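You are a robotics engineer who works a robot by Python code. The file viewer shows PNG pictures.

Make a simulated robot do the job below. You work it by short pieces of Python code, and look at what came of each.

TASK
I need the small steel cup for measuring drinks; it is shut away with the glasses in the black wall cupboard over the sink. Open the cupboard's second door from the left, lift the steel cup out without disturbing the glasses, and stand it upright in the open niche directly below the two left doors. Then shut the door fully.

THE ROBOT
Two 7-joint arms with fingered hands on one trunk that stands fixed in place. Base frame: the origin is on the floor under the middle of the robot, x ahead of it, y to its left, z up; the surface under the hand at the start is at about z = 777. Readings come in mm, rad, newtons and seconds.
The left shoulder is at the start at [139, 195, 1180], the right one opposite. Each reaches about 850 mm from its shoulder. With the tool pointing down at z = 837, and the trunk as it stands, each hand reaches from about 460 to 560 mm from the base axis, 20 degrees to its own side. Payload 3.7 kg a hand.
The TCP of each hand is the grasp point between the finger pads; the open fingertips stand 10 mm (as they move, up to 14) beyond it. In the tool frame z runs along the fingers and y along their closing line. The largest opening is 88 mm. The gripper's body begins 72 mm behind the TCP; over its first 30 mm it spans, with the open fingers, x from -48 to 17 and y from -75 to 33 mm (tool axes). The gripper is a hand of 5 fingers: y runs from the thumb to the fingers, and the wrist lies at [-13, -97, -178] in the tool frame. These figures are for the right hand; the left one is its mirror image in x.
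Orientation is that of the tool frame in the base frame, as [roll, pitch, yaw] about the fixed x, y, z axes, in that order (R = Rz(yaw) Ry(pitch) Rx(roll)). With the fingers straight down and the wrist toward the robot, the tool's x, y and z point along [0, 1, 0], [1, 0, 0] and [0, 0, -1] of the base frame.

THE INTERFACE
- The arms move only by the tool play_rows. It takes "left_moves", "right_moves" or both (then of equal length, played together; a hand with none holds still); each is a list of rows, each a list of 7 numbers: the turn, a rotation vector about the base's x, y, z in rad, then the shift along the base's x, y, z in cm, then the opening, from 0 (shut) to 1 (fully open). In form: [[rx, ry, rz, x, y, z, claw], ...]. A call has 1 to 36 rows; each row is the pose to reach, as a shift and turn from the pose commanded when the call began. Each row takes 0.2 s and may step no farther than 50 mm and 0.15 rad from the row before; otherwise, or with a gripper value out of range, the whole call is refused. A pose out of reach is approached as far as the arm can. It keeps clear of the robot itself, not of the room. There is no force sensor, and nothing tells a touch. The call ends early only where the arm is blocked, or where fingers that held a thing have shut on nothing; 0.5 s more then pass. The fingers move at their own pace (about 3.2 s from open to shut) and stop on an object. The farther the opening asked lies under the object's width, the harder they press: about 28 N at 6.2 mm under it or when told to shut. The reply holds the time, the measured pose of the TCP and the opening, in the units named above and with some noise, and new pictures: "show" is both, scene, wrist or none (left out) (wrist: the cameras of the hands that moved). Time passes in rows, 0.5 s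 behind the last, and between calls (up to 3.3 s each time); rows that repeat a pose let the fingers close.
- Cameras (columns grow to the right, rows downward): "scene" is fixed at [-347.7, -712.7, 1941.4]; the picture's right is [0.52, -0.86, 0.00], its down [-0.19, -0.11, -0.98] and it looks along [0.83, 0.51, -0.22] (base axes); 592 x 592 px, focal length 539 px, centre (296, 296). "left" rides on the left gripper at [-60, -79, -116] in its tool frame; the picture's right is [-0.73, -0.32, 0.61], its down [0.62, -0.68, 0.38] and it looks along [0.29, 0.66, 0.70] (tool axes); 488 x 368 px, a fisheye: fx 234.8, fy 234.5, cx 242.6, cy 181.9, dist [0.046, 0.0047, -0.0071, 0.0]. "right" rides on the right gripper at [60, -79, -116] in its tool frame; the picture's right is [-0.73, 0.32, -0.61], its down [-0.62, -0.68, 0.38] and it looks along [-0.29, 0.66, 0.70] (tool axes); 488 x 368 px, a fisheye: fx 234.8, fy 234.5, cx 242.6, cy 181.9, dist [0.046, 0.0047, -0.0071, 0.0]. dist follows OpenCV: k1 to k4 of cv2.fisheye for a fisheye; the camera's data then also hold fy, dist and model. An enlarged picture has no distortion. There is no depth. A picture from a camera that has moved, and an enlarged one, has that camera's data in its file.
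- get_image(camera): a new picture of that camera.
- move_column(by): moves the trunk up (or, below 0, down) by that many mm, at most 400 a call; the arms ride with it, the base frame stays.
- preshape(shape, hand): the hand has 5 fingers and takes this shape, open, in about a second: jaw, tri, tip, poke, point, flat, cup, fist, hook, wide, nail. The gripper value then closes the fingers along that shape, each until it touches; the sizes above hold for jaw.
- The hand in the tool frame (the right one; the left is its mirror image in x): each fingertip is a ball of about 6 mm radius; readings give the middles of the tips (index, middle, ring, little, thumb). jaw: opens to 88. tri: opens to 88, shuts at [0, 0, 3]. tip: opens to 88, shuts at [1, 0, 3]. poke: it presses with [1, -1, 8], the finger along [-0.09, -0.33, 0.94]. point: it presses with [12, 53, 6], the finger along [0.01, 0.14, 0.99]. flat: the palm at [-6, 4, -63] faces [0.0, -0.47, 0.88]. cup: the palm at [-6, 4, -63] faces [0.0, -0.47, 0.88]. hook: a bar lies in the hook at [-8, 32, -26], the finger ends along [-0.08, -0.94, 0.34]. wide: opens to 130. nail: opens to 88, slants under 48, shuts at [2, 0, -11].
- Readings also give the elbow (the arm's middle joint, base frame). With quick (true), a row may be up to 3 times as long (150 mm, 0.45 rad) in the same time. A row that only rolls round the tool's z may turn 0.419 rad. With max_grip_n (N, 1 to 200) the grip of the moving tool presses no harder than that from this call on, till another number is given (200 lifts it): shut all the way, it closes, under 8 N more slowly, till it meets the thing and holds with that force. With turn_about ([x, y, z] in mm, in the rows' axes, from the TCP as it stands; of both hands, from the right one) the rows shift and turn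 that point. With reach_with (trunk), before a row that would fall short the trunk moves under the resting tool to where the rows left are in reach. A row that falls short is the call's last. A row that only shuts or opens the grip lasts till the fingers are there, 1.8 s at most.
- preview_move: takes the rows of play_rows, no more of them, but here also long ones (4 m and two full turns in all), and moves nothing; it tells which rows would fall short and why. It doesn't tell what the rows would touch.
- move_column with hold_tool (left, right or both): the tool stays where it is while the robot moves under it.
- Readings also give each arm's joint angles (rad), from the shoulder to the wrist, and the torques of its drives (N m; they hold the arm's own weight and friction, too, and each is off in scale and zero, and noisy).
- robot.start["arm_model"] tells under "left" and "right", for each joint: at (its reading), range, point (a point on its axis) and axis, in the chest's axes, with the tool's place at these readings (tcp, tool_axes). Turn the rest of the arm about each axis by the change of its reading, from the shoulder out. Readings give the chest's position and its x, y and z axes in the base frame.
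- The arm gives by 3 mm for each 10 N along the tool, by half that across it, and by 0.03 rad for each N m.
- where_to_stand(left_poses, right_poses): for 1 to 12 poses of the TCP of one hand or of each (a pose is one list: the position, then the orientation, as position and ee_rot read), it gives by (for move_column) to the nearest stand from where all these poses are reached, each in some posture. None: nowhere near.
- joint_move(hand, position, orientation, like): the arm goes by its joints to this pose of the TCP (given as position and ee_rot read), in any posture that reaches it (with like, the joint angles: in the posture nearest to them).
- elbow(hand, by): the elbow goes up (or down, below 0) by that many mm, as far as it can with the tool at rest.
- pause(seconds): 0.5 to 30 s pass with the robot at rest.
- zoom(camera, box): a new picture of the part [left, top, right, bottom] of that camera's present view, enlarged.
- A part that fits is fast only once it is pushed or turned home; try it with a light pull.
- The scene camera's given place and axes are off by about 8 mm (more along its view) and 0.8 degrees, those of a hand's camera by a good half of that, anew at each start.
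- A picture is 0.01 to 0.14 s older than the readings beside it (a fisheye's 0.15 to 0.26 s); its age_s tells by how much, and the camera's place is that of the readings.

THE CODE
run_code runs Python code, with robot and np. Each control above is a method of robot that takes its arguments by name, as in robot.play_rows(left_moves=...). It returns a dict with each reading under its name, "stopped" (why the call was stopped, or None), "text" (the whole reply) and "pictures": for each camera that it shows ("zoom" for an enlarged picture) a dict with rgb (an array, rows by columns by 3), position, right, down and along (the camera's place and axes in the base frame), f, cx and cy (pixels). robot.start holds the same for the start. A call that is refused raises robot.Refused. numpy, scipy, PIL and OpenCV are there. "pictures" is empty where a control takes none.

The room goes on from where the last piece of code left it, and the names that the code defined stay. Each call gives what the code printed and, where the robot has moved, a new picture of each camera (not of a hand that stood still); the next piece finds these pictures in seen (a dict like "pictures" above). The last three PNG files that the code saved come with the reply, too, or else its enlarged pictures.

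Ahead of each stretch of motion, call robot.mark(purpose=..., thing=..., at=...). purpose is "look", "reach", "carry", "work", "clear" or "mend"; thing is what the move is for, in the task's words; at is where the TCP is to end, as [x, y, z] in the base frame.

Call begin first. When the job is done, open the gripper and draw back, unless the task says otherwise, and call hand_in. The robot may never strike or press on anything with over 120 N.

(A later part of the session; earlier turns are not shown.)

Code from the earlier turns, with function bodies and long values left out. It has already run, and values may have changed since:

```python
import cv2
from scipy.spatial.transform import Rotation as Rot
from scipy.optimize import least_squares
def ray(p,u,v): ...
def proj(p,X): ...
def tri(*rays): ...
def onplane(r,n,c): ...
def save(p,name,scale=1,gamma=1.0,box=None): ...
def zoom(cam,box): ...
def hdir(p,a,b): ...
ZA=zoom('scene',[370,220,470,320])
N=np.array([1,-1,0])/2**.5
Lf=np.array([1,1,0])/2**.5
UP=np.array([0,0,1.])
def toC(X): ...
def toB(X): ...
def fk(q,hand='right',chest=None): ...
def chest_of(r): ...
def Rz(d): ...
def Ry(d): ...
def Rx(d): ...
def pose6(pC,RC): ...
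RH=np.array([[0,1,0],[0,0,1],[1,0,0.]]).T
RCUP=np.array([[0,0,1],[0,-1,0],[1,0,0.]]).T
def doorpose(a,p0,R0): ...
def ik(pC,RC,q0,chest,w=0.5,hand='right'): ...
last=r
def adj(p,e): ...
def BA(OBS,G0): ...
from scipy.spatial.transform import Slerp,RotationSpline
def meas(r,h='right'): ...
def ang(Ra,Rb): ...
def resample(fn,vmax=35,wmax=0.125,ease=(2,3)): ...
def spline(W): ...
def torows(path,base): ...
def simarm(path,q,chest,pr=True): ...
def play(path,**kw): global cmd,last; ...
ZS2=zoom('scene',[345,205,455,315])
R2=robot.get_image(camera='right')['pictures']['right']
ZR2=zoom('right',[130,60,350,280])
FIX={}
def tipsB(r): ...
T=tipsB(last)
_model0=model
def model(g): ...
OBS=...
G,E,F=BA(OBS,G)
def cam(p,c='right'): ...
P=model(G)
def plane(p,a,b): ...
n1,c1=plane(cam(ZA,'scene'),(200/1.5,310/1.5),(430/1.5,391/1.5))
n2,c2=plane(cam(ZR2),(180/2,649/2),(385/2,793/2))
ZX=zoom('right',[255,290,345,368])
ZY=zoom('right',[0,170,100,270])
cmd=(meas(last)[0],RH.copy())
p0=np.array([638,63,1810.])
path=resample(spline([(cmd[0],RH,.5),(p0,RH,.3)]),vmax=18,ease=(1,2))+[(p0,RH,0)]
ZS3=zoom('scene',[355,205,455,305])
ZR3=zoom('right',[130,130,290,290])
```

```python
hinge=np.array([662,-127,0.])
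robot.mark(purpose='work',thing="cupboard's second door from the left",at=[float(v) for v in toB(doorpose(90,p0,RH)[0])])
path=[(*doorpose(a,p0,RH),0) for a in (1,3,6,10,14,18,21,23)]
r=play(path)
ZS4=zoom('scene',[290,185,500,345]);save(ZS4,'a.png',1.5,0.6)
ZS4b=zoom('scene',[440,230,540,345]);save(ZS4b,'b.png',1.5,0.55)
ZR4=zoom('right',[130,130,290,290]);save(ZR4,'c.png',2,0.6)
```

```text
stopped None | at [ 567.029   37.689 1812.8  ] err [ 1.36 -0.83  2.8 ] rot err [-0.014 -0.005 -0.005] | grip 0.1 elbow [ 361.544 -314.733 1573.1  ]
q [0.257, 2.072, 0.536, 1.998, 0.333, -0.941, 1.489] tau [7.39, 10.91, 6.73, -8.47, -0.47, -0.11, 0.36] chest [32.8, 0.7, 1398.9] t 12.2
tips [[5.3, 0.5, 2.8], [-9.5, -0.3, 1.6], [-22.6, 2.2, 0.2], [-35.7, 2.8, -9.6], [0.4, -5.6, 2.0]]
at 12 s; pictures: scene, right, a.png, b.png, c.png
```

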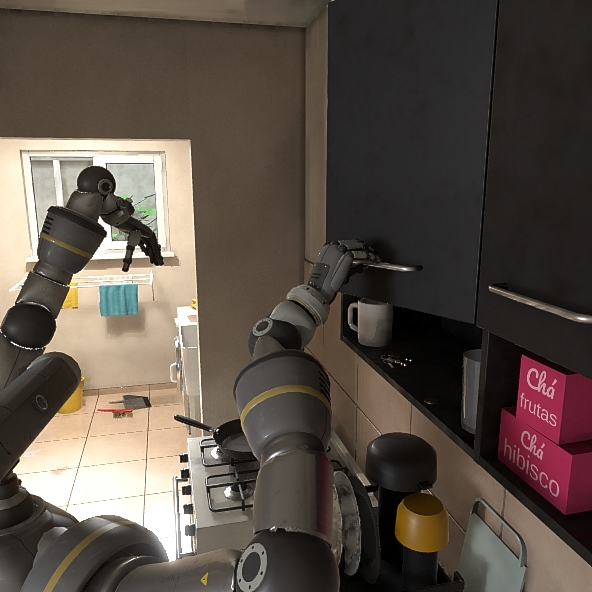

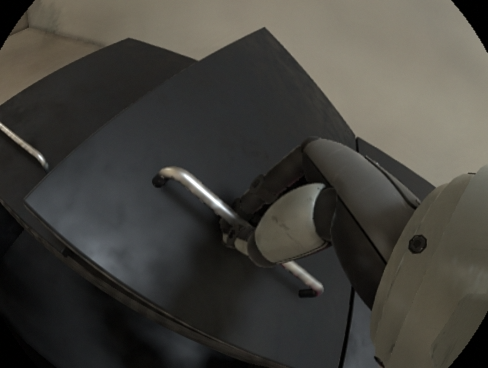

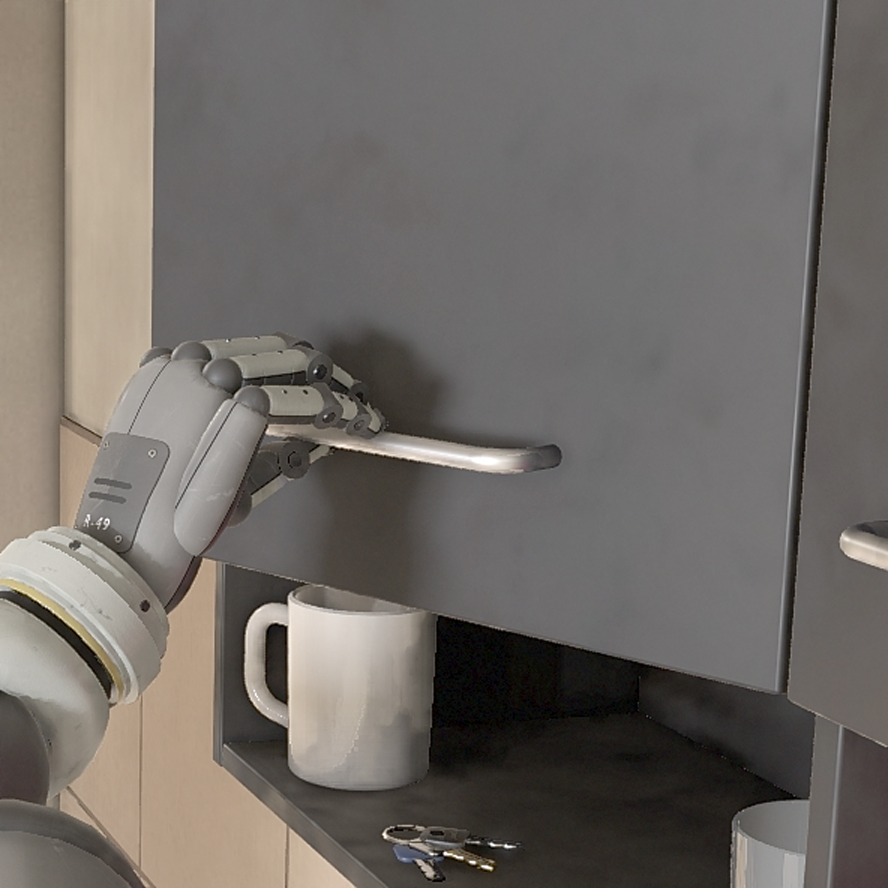

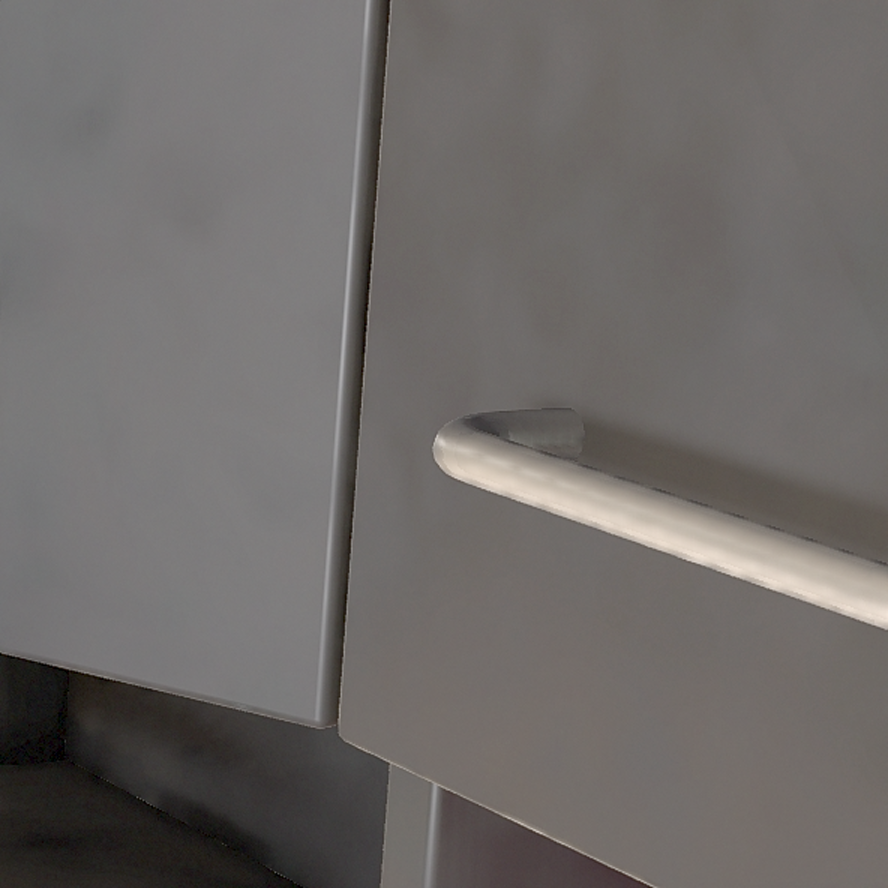

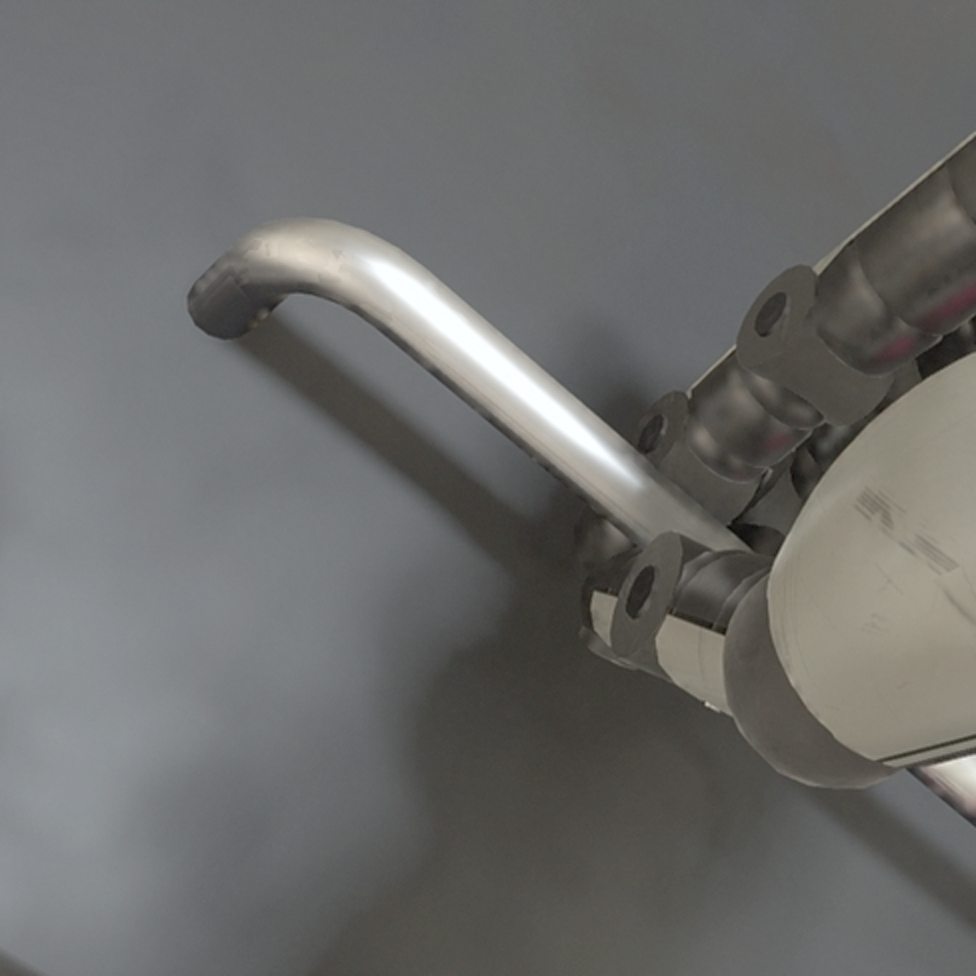

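```python
hinge=np.array([659,-127,0.])
pa,Ra=cmd[0].copy(),cmd[1].copy()
path=resample(lambda t:(*doorpose(66*t,pa,Ra),0),wmax=0.1,ease=(2,3))
print(len(path),path[-1][0])
print(robot.preview_move(right_moves=torows(path,cmd))['text'])
robot.mark(purpose='work',thing="cupboard's second door from the left",at=[float(v) for v in toB(path[-1][0])])
r=play(path)
R5=robot.get_image(camera='right')['pictures']['right'];save(R5,'a.png',2,0.6)
ZR5=zoom('right',[130,130,290,290]);save(ZR5,'b.png',2,0.6)
ZL5=zoom('left',[380,0,488,108]);save(ZL5,'c.png',2,0.55)
```

```text
15 [ 469.83 -144.94 1810.  ]
every row is in reach
right fingertips at the last pose, as now bent (base frame): [[229.0, -432.0, 1812.0], [238.0, -444.0, 1812.0], [247.0, -454.0, 1814.0], [249.0, -469.0, 1815.0], [232.0, -436.0, 1806.0]]
stopped None | at [ 474.751 -146.937 1810.4  ] err [ 4.921 -1.997  0.4  ] rot err [-0.002 -0.017 -0.003] | grip 0.1 elbow [ 438.194 -306.531 1410.1  ]
q [1.126, 1.445, 0.398, 1.569, 2.293, -0.923, -0.117] tau [3.51, 7.38, 1.73, 1.56, 0.26, 0.84, 0.36] chest [33.1, 0.2, 1398.9] t 15.7
tips [[3.7, 1.1, 3.4], [-8.7, 0.2, 0.9], [-22.6, 2.2, 0.2], [-37.6, 2.7, -10.1], [-0.1, -6.3, 0.8]]
at 16 s; pictures: scene, right, a.png, b.png, c.png
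```

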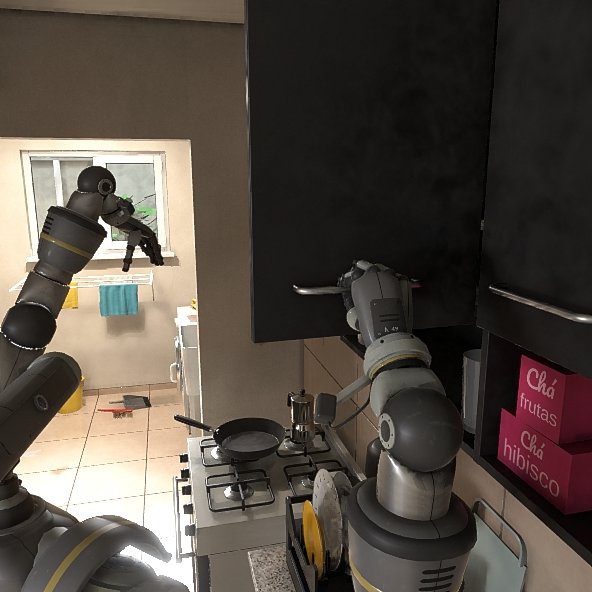

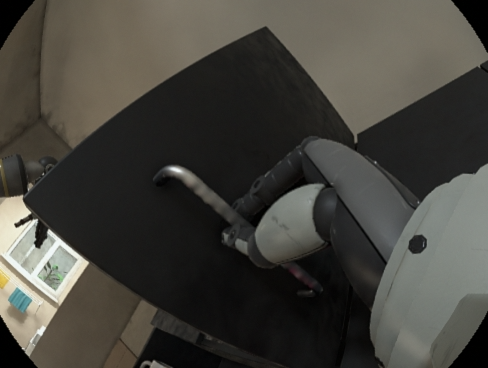

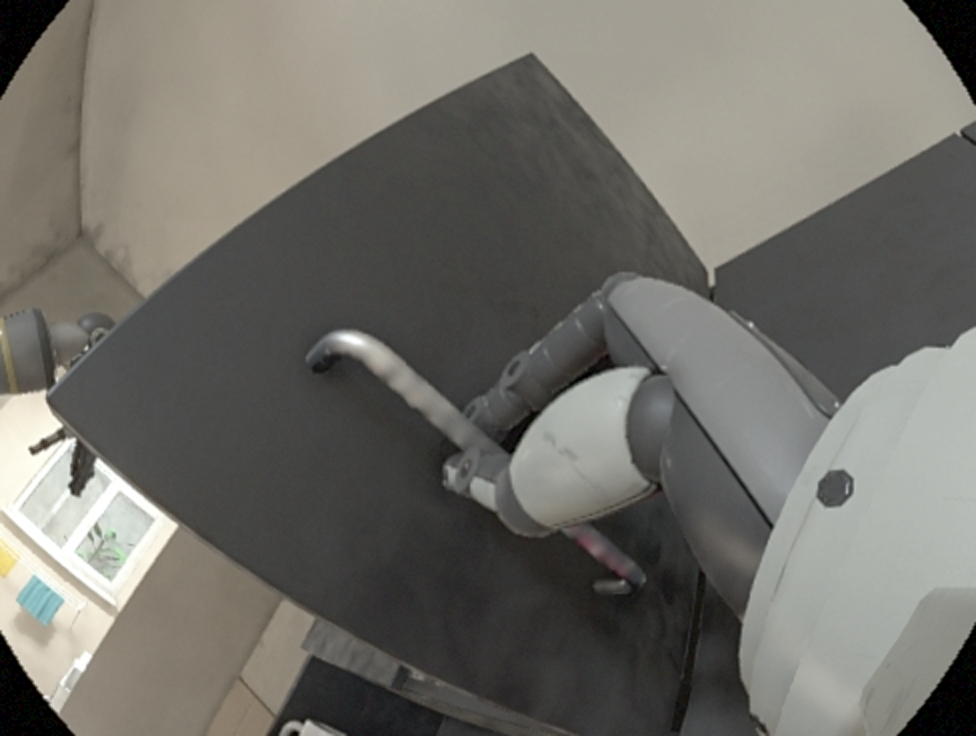

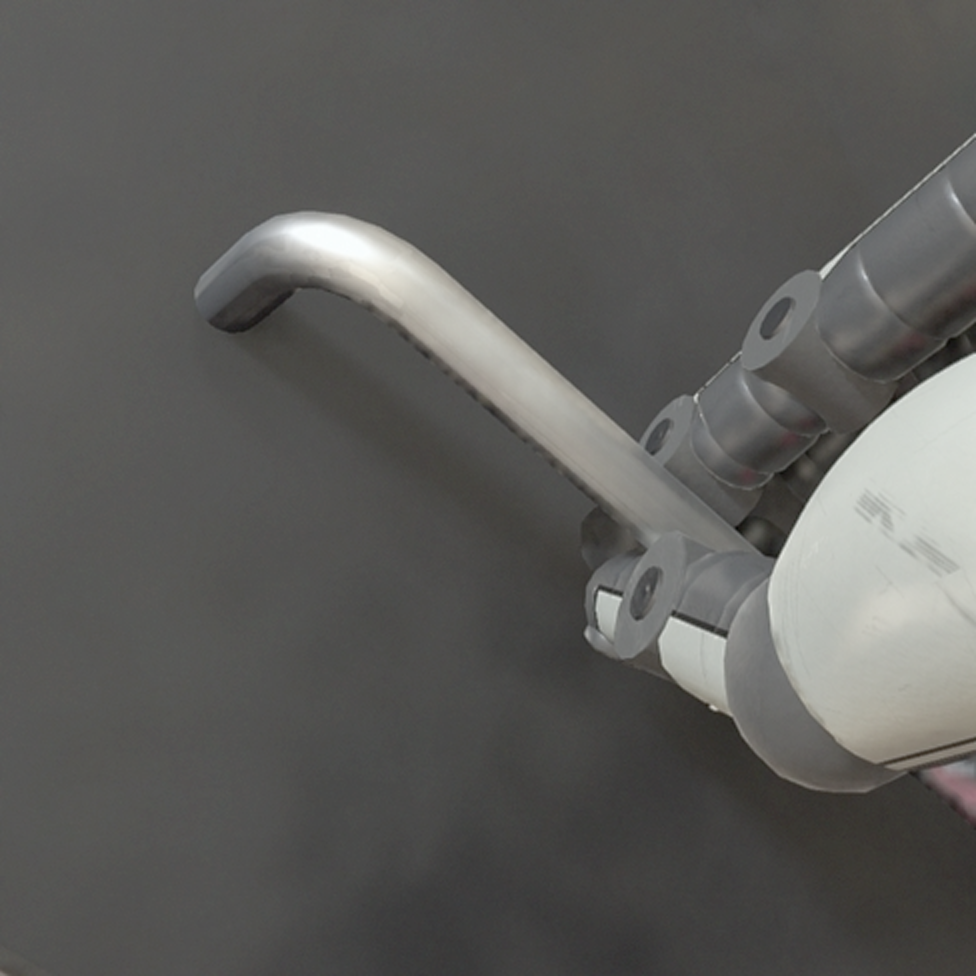

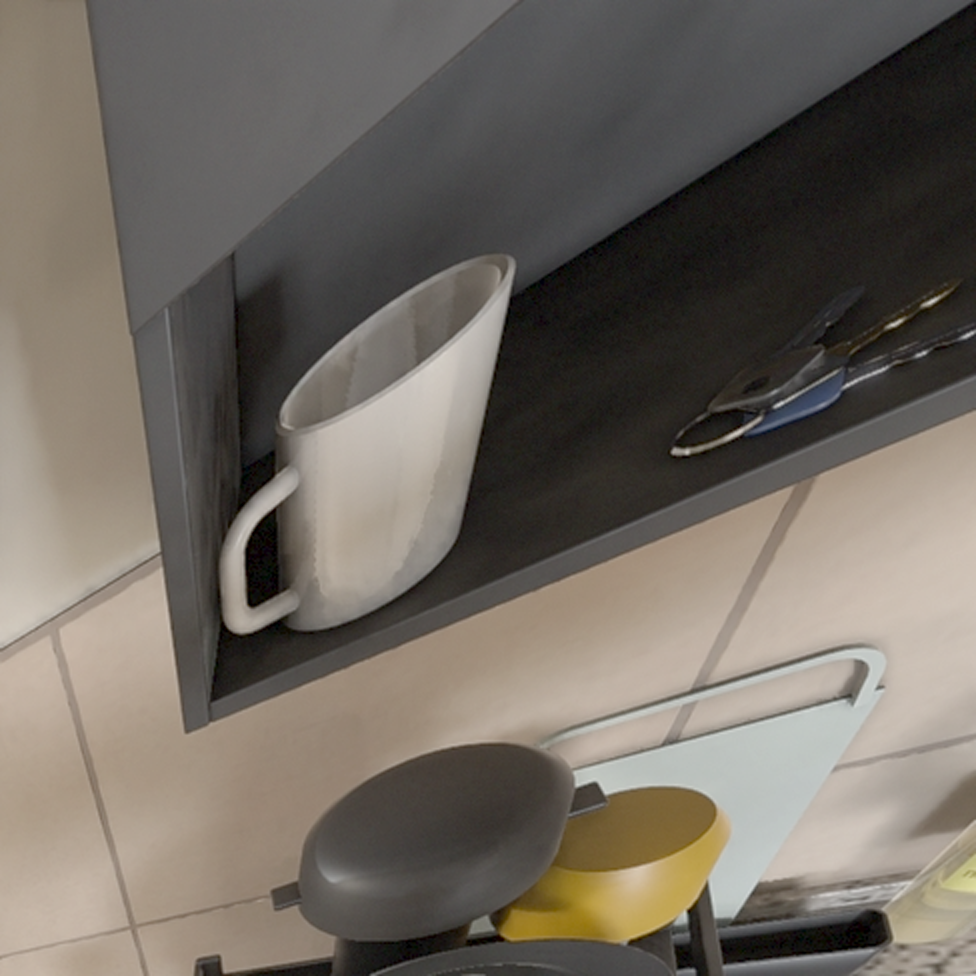

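```python
ZS5=zoom('scene',[230,200,500,380]);
Sx=cam(seen['scene'],'scene')
print('door corner',toC(onplane(ray(Sx,255,343),UP,G['zb'])),toC(onplane(ray(cam(R5),47/2,399/2),UP,G['zb'])),toC(onplane(ray(cam(R5),532/2,53/2),UP,G['zt'])))
WR=np.array([-13,-97,-178.]);HA=np.array([0,.602,.7986])
def hand_spheres(g):
    S=[]
    for x in (8,-9,-25,-39):
        S+=[([x,6+44*g,2],9),([x,18+32*g,-14],10),([x,27+24*g,-30],11),([x,26,-64],12),([x,-2,-82],12)]
    S+=[([0,-6-44*g,2],9),([0,-14-34*g,-20],10),([0,-25-15*g,-45],14),([0,-25,-72],20)]
    S+=[(WR,43),(WR+50*HA,38),(WR+85*HA,42),([62,-82,-122],26),([40,-62,-118],18)]
    return np.array([a for a,b in S],float),np.array([b for a,b in S],float)
def sdbox(X,lo,hi):
    c=(np.array(lo)+hi)/2;h=(np.array(hi)-lo)/2;q=np.abs(X-c)-h
    return np.linalg.norm(np.maximum(q,0),axis=-1)+np.minimum(q.max(-1),0)
def sd_door(X,a):
    Y=(X-hinge)@Rz(a)
    return np.minimum(sdbox(Y,[0,0,1746],[17,301,2201]),sdbox(Y,[-32,88,1804],[0,252,1816]))
def sd_cup(X):return sdbox(X,[626,-750,1540],[950,480,2201])
SH=toC(fk(last['right_joint angles'],'right',chest_of(last))[2][1]);print('shoulder',SH)
def elbow_guess(w,sw):
    d=w-SH;D=np.linalg.norm(d);u=d/D;a=(334**2-309**2+D*D)/(2*D);h=np.sqrt(max(334**2-a*a,1))
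    dn=-UP+u*u[2];dn/=np.linalg.norm(dn);out=np.cross(dn,u)
    return SH+a*u+h*(np.cos(np.radians(sw))*dn+np.sin(np.radians(sw))*out)
def body(p,R,g,sws=(30,),el=None):
    X,r=hand_spheres(g);X=p+X@R.T;w=p+R@WR
    for e in ([el] if el is not None else [elbow_guess(w,sw) for sw in sws]):
        u=(e-w)/np.linalg.norm(e-w)
        X=np.r_[X,[w+u*t for t in (50,100,140,180,240,309)]];r=np.r_[r,45,68,65,58,48,52]
    return X,r
from scipy.interpolate import BSpline
def bpath(cp,Rm,gf):
    n=len(cp);k=3;t=np.r_[[0]*k,np.linspace(0,1,n-k+1),[1]*k];b=BSpline(t,cp,k)
    def fn(u):
        v=b(u);return v[:3],Rot.from_rotvec(v[3:]/200).as_matrix()@Rm,float(gf(u))
    return fn
def vec(p,R,Rm):return np.r_[p,200*Rot.from_matrix(R@Rm.T).as_rotvec()]
def optimise(head,mid,tail,gf,sdf,marg):
    Rm=mid[len(mid)//2][1];H,M,T_=[np.array([vec(*w,Rm) for w in L]) for L in (head,mid,tail)];us=np.linspace(0,1,50)
    def f(x):
        cp=np.r_[H,x.reshape(-1,6),T_];fn=bpath(cp,Rm,gf);res=[np.diff(cp,axis=0).ravel()*.1,np.diff(cp,2,axis=0).ravel()*.08]
        for u in us:
            X,r=body(*fn(u),sws=(10,55));res.append(np.maximum(0,marg(u)-(sdf(X)-r)))
        return np.concatenate(res)
    x=least_squares(f,M.ravel(),max_nfev=40).x
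    return bpath(np.r_[H,x.reshape(-1,6),T_],Rm,gf)
pO,RO=cmd[0].copy(),cmd[1].copy();pOm=meas(last)[0]
pL,RL=np.array([560,35,1835.]),Rz(20)@RCUP
sl=Slerp([0,1],Rot.from_matrix([RO,RL]));sR=lambda t:sl(t).as_matrix()
gf=lambda u:np.interp(u,[0,.6,1],[.42,.42,.85])
fnT=optimise([(pO,RO),(pO-35*RO[:,2],RO),(pO-68*RO[:,2]-5*UP,RO)],[([460,-205,1700],sR(.15)),([470,-130,1670],sR(.3)),([480,-30,1680],sR(.5)),([510,30,1720],sR(.75)),([540,45,1780],sR(.9))],[(pL,RL)],gf,lambda X:np.minimum(sd_door(X,89),sd_cup(X)),lambda u:np.interp(u,[0,.08,.2,.3],[-30,0,20,30]))
path=resample(fnT,vmax=38,wmax=.135,ease=(2,3))
sim=simarm(path,last['right_joint angles'],chest_of(last),pr=False)
for (p,R,g),(q,P) in zip(path,sim):
    X,r_=body(p,R,g,sws=(10,55,75));X2,r2=body(p,R,g,el=P[3])
    print(p.round(0),round(g,2),'clear',(sd_door(X,89)-r_).min().round(0),(sd_door(X2,89)-r2).min().round(0),(sd_cup(X)-r_).min().round(0),q.round(2),P[3].round(0),P[5].round(0))
print(len(path),robot.preview_move(right_moves=torows(path,cmd))['text'])
```

```text
door corner [ 364.205 -133.75  1746.741] [ 357.224 -118.968 1746.741] [ 363.111 -134.509 2200.28 ]
shoulder [ 175.292 -100.197 1398.711]
[ 470. -158. 1810.] 0.42 clear 9.0 9.0 99.0 [ 1.12  1.43  0.45  1.57  2.26 -0.96 -0.07] [ 439. -306. 1408.] [ 479. -336. 1713.]
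[ 469. -183. 1808.] 0.42 clear 21.0 21.0 103.0 [ 1.13  1.44  0.5   1.51  2.25 -1.04 -0.06] [ 437. -307. 1409.] [ 478. -360. 1710.]
[ 473. -203. 1785.] 0.42 clear 38.0 38.0 103.0 [ 1.06  1.3   0.75  1.6   2.02 -1.13  0.1 ] [ 456. -281. 1384.] [ 469. -376. 1677.]
[ 479. -195. 1757.] 0.42 clear 36.0 36.0 96.0 [ 0.96  1.15  0.92  1.79  1.79 -1.14  0.29] [ 470. -250. 1348.] [ 455. -357. 1637.]
[ 484. -181. 1731.] 0.42 clear 45.0 45.0 89.0 [ 0.88  1.03  1.01  1.96  1.6  -1.13  0.45] [ 475. -223. 1315.] [ 440. -331. 1602.]
[ 490. -164. 1710.] 0.42 clear 37.0 37.0 83.0 [ 0.83  0.92  1.05  2.12  1.41 -1.12  0.6 ] [ 474. -199. 1287.] [ 426. -301. 1574.]
[ 497. -144. 1693.] 0.42 clear 30.0 30.0 77.0 [ 0.8   0.83  1.03  2.26  1.19 -1.13  0.76] [ 472. -176. 1265.] [ 412. -266. 1554.]
[ 503. -121. 1682.] 0.42 clear 32.0 32.0 72.0 [ 0.8   0.76  0.96  2.38  0.95 -1.16  0.92] [ 471. -153. 1253.] [ 398. -227. 1544.]
[ 509.  -96. 1677.] 0.47 clear 36.0 36.0 66.0 [ 0.84  0.7   0.83  2.47  0.67 -1.24  1.08] [ 474. -130. 1252.] [ 386. -186. 1542.]
[ 516.  -71. 1678.] 0.54 clear 36.0 36.0 60.0 [ 0.91  0.68  0.64  2.51  0.39 -1.35  1.22] [ 481. -109. 1264.] [ 376. -144. 1552.]
[ 523.  -48. 1687.] 0.61 clear 31.0 31.0 55.0 [ 1.03  0.66  0.41  2.51  0.12 -1.49  1.32] [ 491.  -86. 1289.] [ 366. -103. 1571.]
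[ 529.  -26. 1703.] 0.67 clear 30.0 30.0 50.0 [ 1.19  0.63  0.18  2.45 -0.11 -1.64  1.37] [ 499.  -59. 1326.] [ 358.  -65. 1601.]
[ 536.   -8. 1726.] 0.73 clear 35.0 35.0 46.0 [ 1.36  0.57 -0.    2.33 -0.3  -1.76  1.4 ] [ 501.  -30. 1368.] [ 354.  -30. 1640.]
[ 543.    6. 1753.] 0.77 clear 47.0 47.0 44.0 [ 1.53  0.51 -0.14  2.17 -0.46 -1.85  1.41] [ 495.   -5. 1413.] [ 351.    1. 1686.]
[ 550.   19. 1784.] 0.81 clear 25.0 59.0 42.0 [ 1.68  0.44 -0.24  1.97 -0.58 -1.92  1.44] [ 483.   15. 1459.] [ 352.   28. 1738.]
[ 555.   27. 1809.] 0.83 clear 19.0 68.0 41.0 [ 1.79  0.39 -0.29  1.8  -0.65 -1.95  1.47] [ 470.   27. 1493.] [ 355.   47. 1779.]
[ 558.   32. 1826.] 0.84 clear 18.0 74.0 40.0 [ 1.87  0.35 -0.32  1.66 -0.69 -1.96  1.49] [ 458.   33. 1517.] [ 358.   59. 1808.]
[ 560.   35. 1835.] 0.85 clear 21.0 77.0 40.0 [ 1.91  0.33 -0.33  1.59 -0.71 -1.96  1.51] [ 451.   36. 1529.] [ 360.   65. 1822.]
18 every row is in reach
right fingertips at the last pose, as now bent (base frame): [[424.0, -376.0, 1841.0], [422.0, -374.0, 1829.0], [421.0, -376.0, 1814.0], [411.0, -372.0, 1800.0], [425.0, -369.0, 1837.0]]
at 16 s; pictures: scene, 093_zoom.png
```

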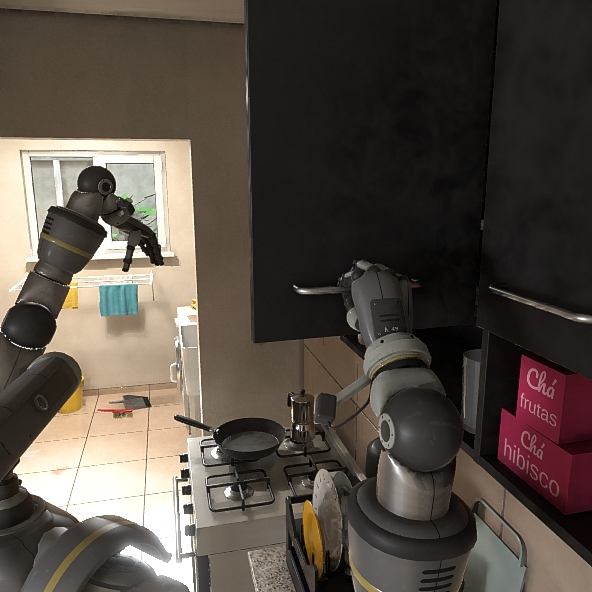

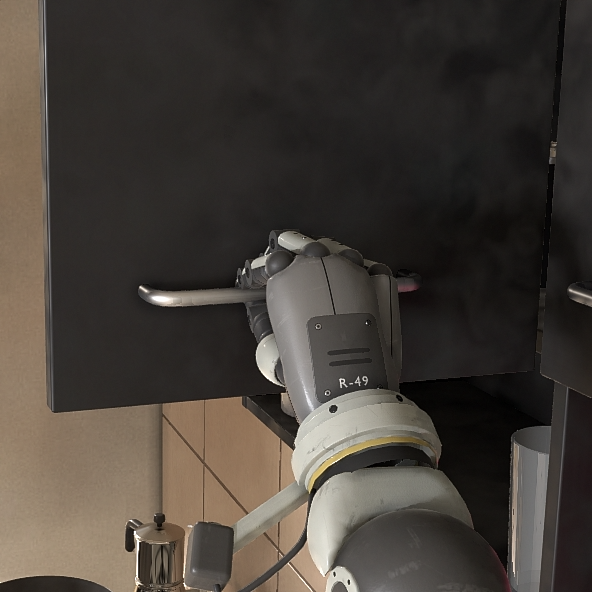

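```python
robot.mark(purpose='clear',thing="handle of the cupboard's second door",at=[float(v) for v in toB(pO)])
pO2=pO+np.array([3,-1,0.])
r=play([(pO2,RO,.1),(pO2,RO,.42)])
ZS6=zoom('scene',[230,200,500,380]);save(ZS6,'a.png',1.5,0.6)
def sd_cup(X):
    return np.min([sdbox(X,[657,-750,1745],[950,480,2201]),sdbox(X,[674,-750,1540],[950,480,1745]),sdbox(X,[626,265,1803],[660,430,1817]),sdbox(X,[626,-345,1803],[660,-180,1817])],axis=0)
def optimise(head,mid,tail,gf,sdf,marg,dmin=290):
    Rm=mid[len(mid)//2][1];H,M,T_=[np.array([vec(*w,Rm) for w in L]) for L in (head,mid,tail)];us=np.linspace(0,1,50)
    def f(x):
        cp=np.r_[H,x.reshape(-1,6),T_];fn=bpath(cp,Rm,gf);res=[np.diff(cp,axis=0).ravel()*.1,np.diff(cp,2,axis=0).ravel()*.08]
        for u in us:
            p,R,g=fn(u);X,r=body(p,R,g,sws=(10,55));res.append(np.maximum(0,marg(u)-(sdf(X)-r)));res.append([.5*max(0,dmin-np.linalg.norm(p+R@WR-SH))])
        return np.concatenate(res)
    x=least_squares(f,M.ravel(),max_nfev=40).x
    return bpath(np.r_[H,x.reshape(-1,6),T_],Rm,gf)
def report(path,da=90,sdf=None):
    sim=simarm(path,last['right_joint angles'],chest_of(last),pr=False);sdf=sdf or sd_cup
    for (p,R,g),(q,P) in zip(path,sim):
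        X,r_=body(p,R,g,sws=(10,55,75));X2,r2=body(p,R,g,el=P[3])
        print(p.round(0),round(g,2),'clear',(sd_door(X,da)-r_).min().round(0),(sd_door(X2,da)-r2).min().round(0),(sdf(X)-r_).min().round(0),q.round(2),P[3].round(0),P[5].round(0))
    print(len(path),robot.preview_move(right_moves=torows(path,cmd))['text'])
cmd=(meas(last)[0],RO);pO=cmd[0].copy()
pL=np.array([572,45,1820.])
fnT=optimise([(pO,RO),(pO-35*RO[:,2],RO),(pO-68*RO[:,2]-5*UP,RO)],[([460,-205,1700],sR(.15)),([490,-130,1670],sR(.3)),([520,-30,1680],sR(.5)),([540,30,1720],sR(.75)),([560,45,1780],sR(.9))],[(pL,RL)],gf,lambda X:np.minimum(sd_door(X,90),sd_cup(X)),lambda u:np.interp(u,[0,.08,.2,.3],[-30,0,22,30]))
path=resample(fnT,vmax=38,wmax=.13,ease=(2,3));report(path)
```

```text
stopped None | at [ 475.741 -146.937 1812.   ] err [ 2.911 -0.997  2.   ] rot err [-0.001 -0.003  0.   ] | grip 35.7 elbow [ 438.194 -306.531 1410.1  ]
q [1.122, 1.447, 0.398, 1.566, 2.288, -0.923, -0.106] tau [3.78, 8.02, 1.23, 1.03, 0.05, 0.78, 0.07] chest [32.8, 0.5, 1398.9] t 17.5
tips [[4.6, 24.6, 4.5], [-9.7, 23.4, 2.4], [-23.3, 24.8, 0.1], [-35.9, 26.3, -9.8], [-0.6, -25.1, 1.6]]
[ 476. -159. 1812.] 0.42 clear 8.0 8.0 101.0 [ 1.13  1.45  0.42  1.54  2.29 -0.96 -0.11] [ 435. -309. 1412.] [ 485. -337. 1715.]
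[ 475. -184. 1810.] 0.42 clear 20.0 20.0 101.0 [ 1.14  1.45  0.46  1.48  2.29 -1.03 -0.1 ] [ 434. -311. 1412.] [ 484. -361. 1713.]
[ 482. -206. 1789.] 0.42 clear 37.0 37.0 94.0 [ 1.07  1.33  0.7   1.54  2.08 -1.13  0.04] [ 452. -287. 1390.] [ 480. -380. 1683.]
[ 493. -199. 1761.] 0.42 clear 35.0 35.0 83.0 [ 0.97  1.18  0.88  1.7   1.85 -1.14  0.21] [ 467. -256. 1355.] [ 472. -364. 1644.]
[ 504. -187. 1736.] 0.42 clear 43.0 43.0 83.0 [ 0.89  1.06  0.98  1.86  1.68 -1.13  0.35] [ 473. -231. 1323.] [ 464. -342. 1611.]
[ 514. -171. 1714.] 0.42 clear 39.0 39.0 92.0 [ 0.83  0.96  1.03  1.99  1.5  -1.11  0.49] [ 473. -208. 1294.] [ 456. -315. 1583.]
[ 525. -153. 1697.] 0.42 clear 31.0 31.0 90.0 [ 0.78  0.87  1.03  2.12  1.32 -1.09  0.63] [ 471. -187. 1270.] [ 447. -284. 1562.]
[ 535. -131. 1684.] 0.42 clear 30.0 30.0 87.0 [ 0.77  0.79  0.98  2.22  1.1  -1.09  0.79] [ 469. -166. 1255.] [ 438. -249. 1550.]
[ 544. -108. 1678.] 0.46 clear 35.0 35.0 78.0 [ 0.8   0.73  0.88  2.31  0.85 -1.13  0.95] [ 470. -143. 1248.] [ 429. -212. 1546.]
[ 552.  -84. 1677.] 0.53 clear 35.0 35.0 70.0 [ 0.85  0.68  0.75  2.37  0.6  -1.2   1.09] [ 475. -119. 1252.] [ 419. -173. 1551.]
[ 558.  -61. 1682.] 0.6 clear 33.0 33.0 65.0 [ 0.94  0.65  0.58  2.4   0.34 -1.31  1.21] [ 482.  -95. 1267.] [ 410. -134. 1565.]
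[ 563.  -39. 1694.] 0.65 clear 29.0 29.0 62.0 [ 1.06  0.62  0.39  2.38  0.1  -1.44  1.3 ] [ 491.  -70. 1293.] [ 400.  -96. 1587.]
[ 566.  -20. 1710.] 0.71 clear 33.0 33.0 61.0 [ 1.21  0.58  0.2   2.33 -0.11 -1.57  1.36] [ 496.  -45. 1327.] [ 391.  -61. 1616.]
[ 569.   -3. 1730.] 0.75 clear 41.0 41.0 55.0 [ 1.36  0.53  0.04  2.23 -0.3  -1.69  1.39] [ 497.  -19. 1365.] [ 383.  -27. 1652.]
[ 570.   12. 1753.] 0.78 clear 47.0 55.0 51.0 [ 1.5   0.48 -0.09  2.1  -0.46 -1.78  1.42] [ 492.    4. 1406.] [ 377.    4. 1692.]
[ 571.   26. 1779.] 0.81 clear 32.0 68.0 52.0 [ 1.64  0.42 -0.19  1.93 -0.59 -1.86  1.45] [ 481.   24. 1448.] [ 373.   34. 1737.]
[ 572.   36. 1799.] 0.83 clear 31.0 78.0 55.0 [ 1.74  0.37 -0.25  1.78 -0.68 -1.9   1.48] [ 469.   36. 1479.] [ 372.   55. 1771.]
[ 572.   42. 1813.] 0.84 clear 33.0 86.0 58.0 [ 1.81  0.33 -0.28  1.67 -0.72 -1.92  1.5 ] [ 459.   43. 1501.] [ 371.   68. 1795.]
[ 572.   45. 1820.] 0.85 clear 36.0 89.0 59.0 [ 1.85  0.31 -0.29  1.61 -0.75 -1.93  1.52] [ 454.   46. 1511.] [ 372.   75. 1807.]
19 every row is in reach
right fingertips at the last pose, as now bent (base frame): [[429.0, -396.0, 1825.0], [428.0, -395.0, 1811.0], [425.0, -395.0, 1797.0], [416.0, -392.0, 1784.0], [448.0, -350.0, 1820.0]]
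at 18 s; pictures: scene, right, a.png
```

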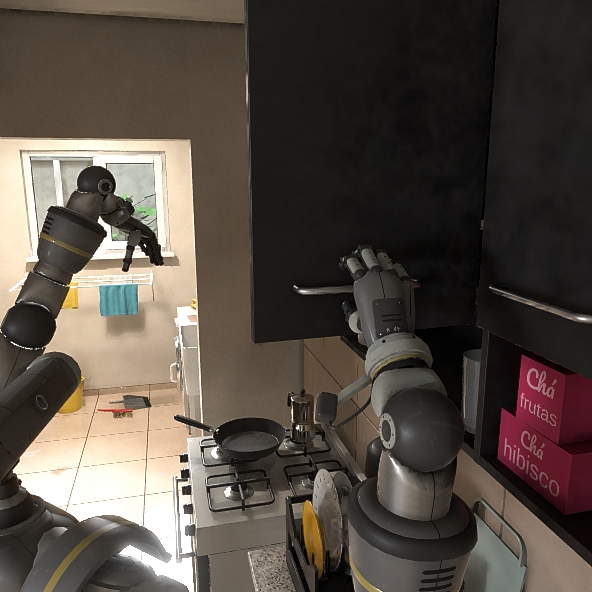

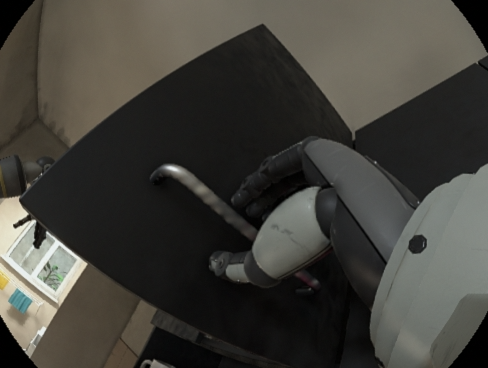

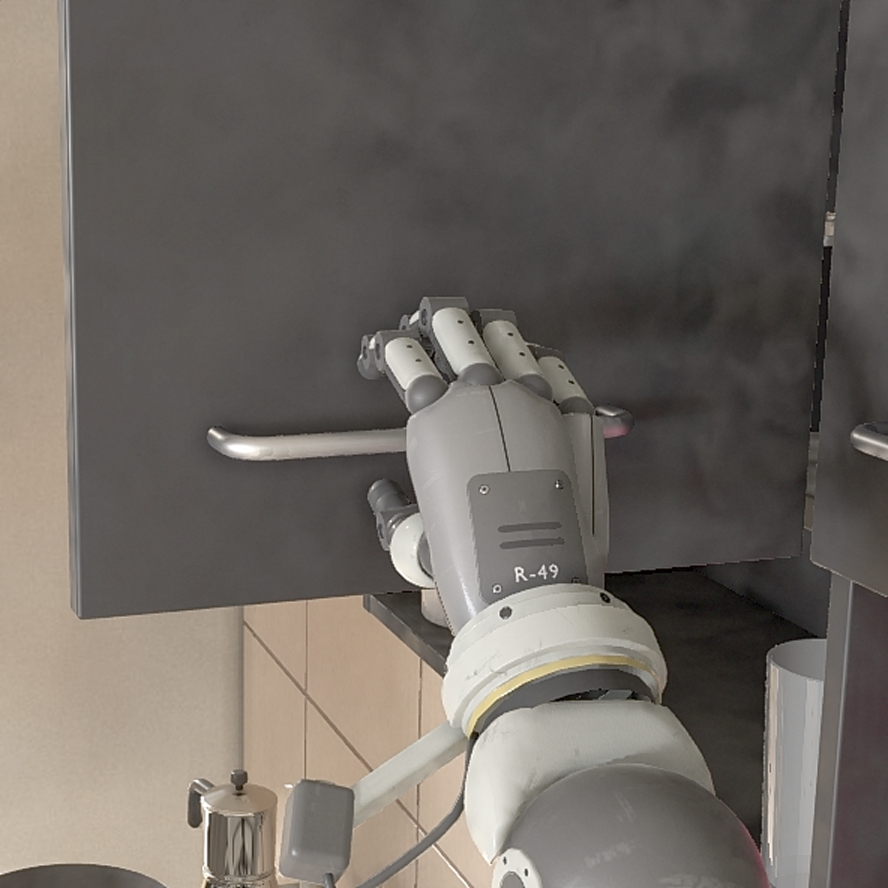

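```python
robot.mark(purpose='reach',thing="small steel cup",at=[float(v) for v in toB(pL)])
pathT=path
r=play(path)
R7=robot.get_image(camera='right')['pictures']['right'];save(R7,'a.png',2,0.6)
ZR7=zoom('right',[40,90,280,330]);save(ZR7,'b.png',2,0.6)
ZS7=zoom('scene',[230,200,500,470]);save(ZS7,'c.png',1.5,0.6)
```

```text
stopped None | at [ 571.201   44.831 1821.4  ] err [-0.799 -0.169  1.4  ] rot err [-0.002  0.002  0.004] | grip 73.7 elbow [ 448.73   57.7  1511.1 ]
q [1.84, 0.272, -0.25, 1.613, -0.792, -1.902, 1.484] tau [17.75, -0.85, 0.75, -0.51, 0.1, 0.93, 0.03] chest [33.0, 0.7, 1399.3] t 21.8
tips [[4.5, 42.2, 3.1], [-9.1, 42.6, 3.1], [-23.1, 44.5, -0.3], [-36.3, 43.1, -13.2], [-0.1, -43.2, 2.0]]
at 22 s; pictures: scene, right, a.png, b.png, c.png
```

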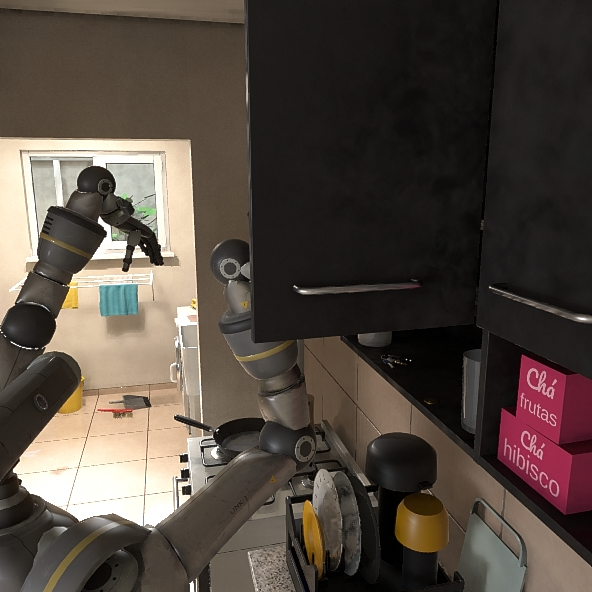

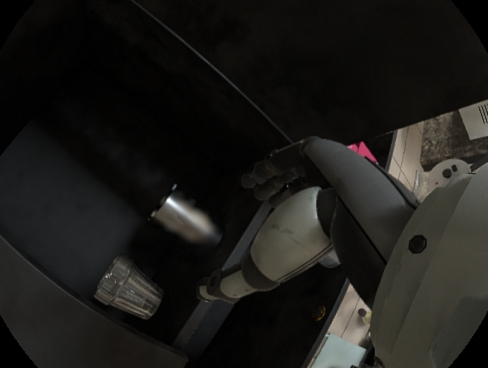

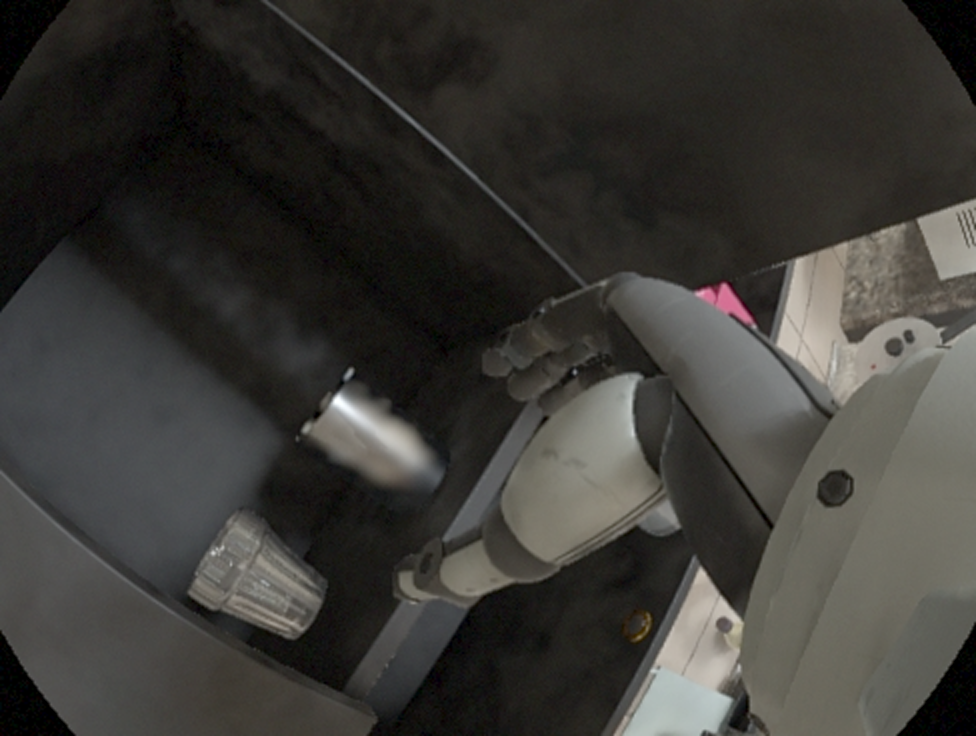

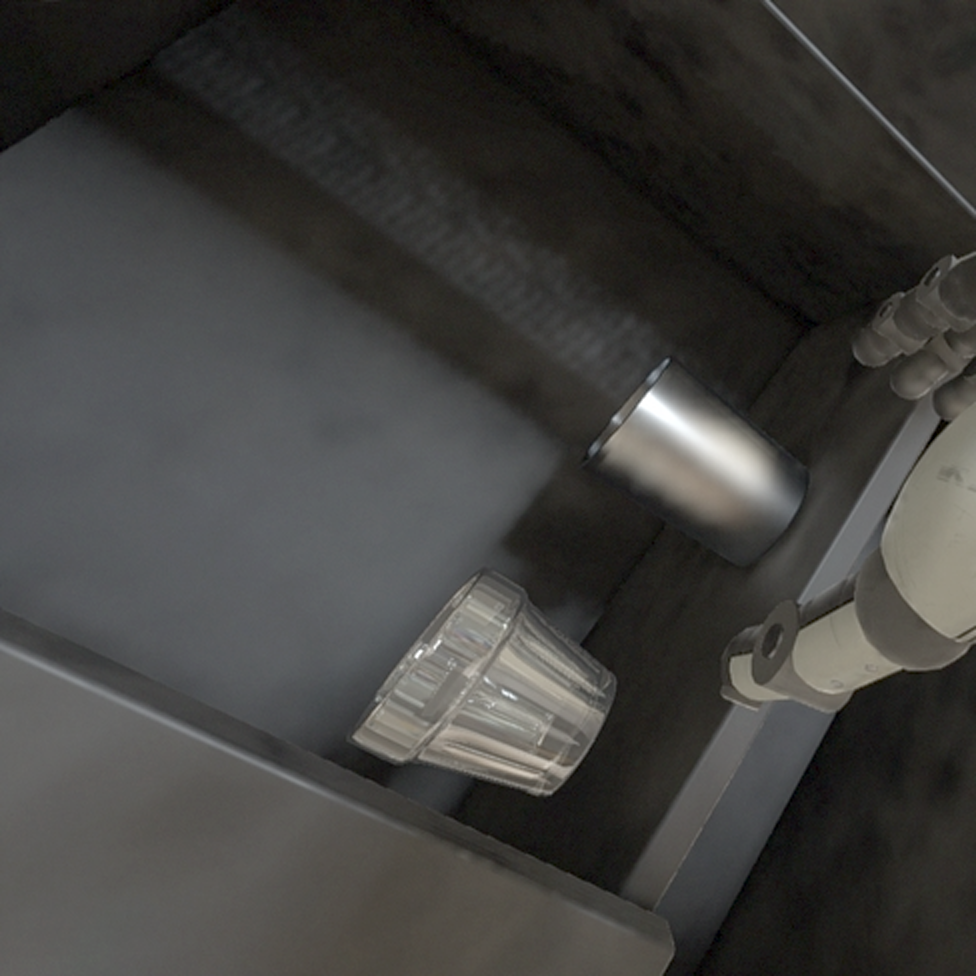

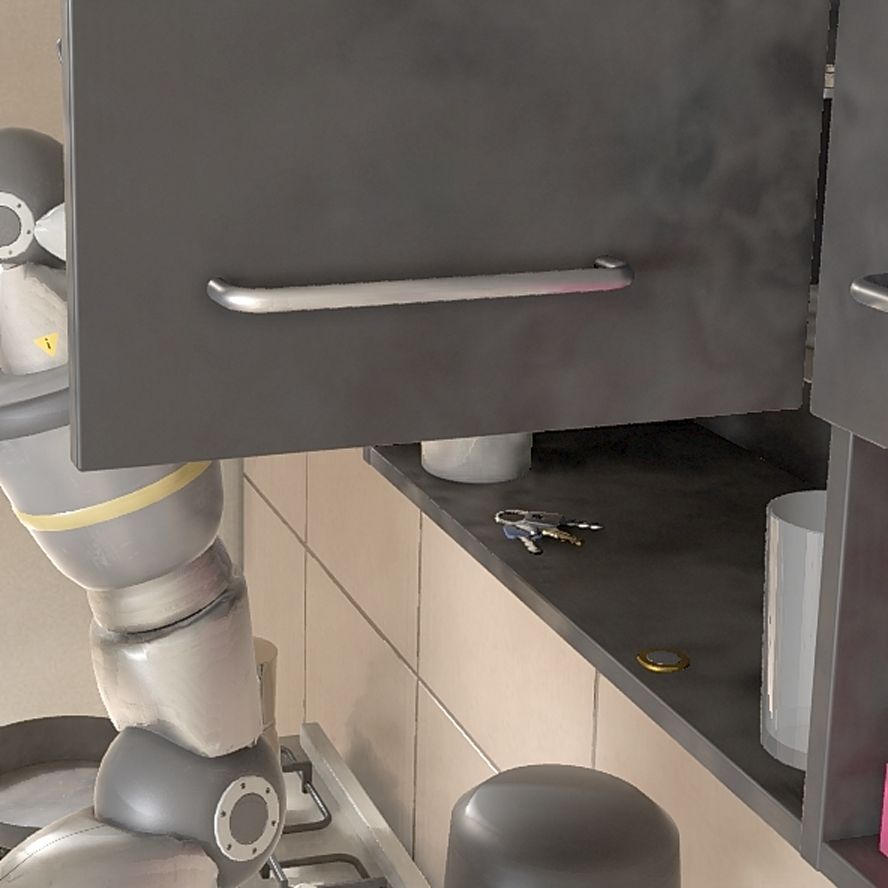

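```python
ZC1=zoom('right',[135,165,235,265]);save(ZC1,'a.png',2,0.5)
ZC2=zoom('right',[140,268,240,368]);save(ZC2,'b.png',2,0.5)
def rect(p,look,f=600,size=1000,gamma=.5):
    a=toB(look)-p['position'];a/=np.linalg.norm(a);rt=np.cross(a,UP);rt/=np.linalg.norm(rt);dn=np.cross(a,rt)
    q=dict(position=p['position'],right=rt,down=dn,along=a,f=f,cx=size/2,cy=size/2)
    u,v=np.meshgrid(np.arange(size),np.arange(size));D=((u-size/2)/f)[...,None]*rt+((v-size/2)/f)[...,None]*dn+a
    c=D@np.array([p['right'],p['down'],p['along']]).T
    if p.get('model')=='fisheye':
        rr=np.hypot(c[...,0],c[...,1]);t=np.arctan2(rr,c[...,2]);k=p['dist'];td=t*(1+k[0]*t**2+k[1]*t**4+k[2]*t**6)
        mx,my=p['cx']+p['f']*td*c[...,0]/rr,p['cy']+p['fy']*td*c[...,1]/rr
    else: mx,my=p['cx']+p['f']*c[...,0]/c[...,2],p['cy']+p['f']*c[...,1]/c[...,2]
    q['rgb']=cv2.remap(p['rgb'],(mx-.5).astype('f4'),(my-.5).astype('f4'),cv2.INTER_CUBIC);return q
ZW=zoom('right',[0,20,330,368])
Q=rect(cam(ZW),[760,40,1850],f=750);save(Q,'c.png',1,.45)
c7=cam(ZR7)
for k,uv in {'top1':(622,893),'top2':(917,402),'mid1':(655,908),'mid2':(940,420),'bot1':(715,960),'bot2':(834,714)}.items():
    print(k,toC(onplane(ray(c7,uv[0]/2,uv[1]/2),N,675.4)))
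for k,uv in {'backcorner':(815,325),'back1':(590,628),'back2':(452,815),'topback':(75,107)}.items():
    print(k,toC(onplane(ray(c7,uv[0]/2,uv[1]/2),N,938)))
print('coin',toC(onplane(ray(cam(R7),637/2,626/2),UP,1560.5)))
```

```text
top1 [ 675.4    176.995 1764.608]
top2 [ 675.4    -25.553 1765.692]
mid1 [ 675.4    176.849 1751.297]
mid2 [ 675.4    -26.192 1751.309]
bot1 [ 675.4    182.743 1721.158]
bot2 [ 675.4     98.053 1726.489]
backcorner [ 938.    -126.093 1763.986]
back1 [ 938.     157.54  1767.982]
back2 [ 938.     284.476 1769.327]
topback [ 938.      66.676 2189.465]
coin [ 699.178   52.277 1560.5  ]
at 22 s; pictures: a.png, b.png, c.png
```

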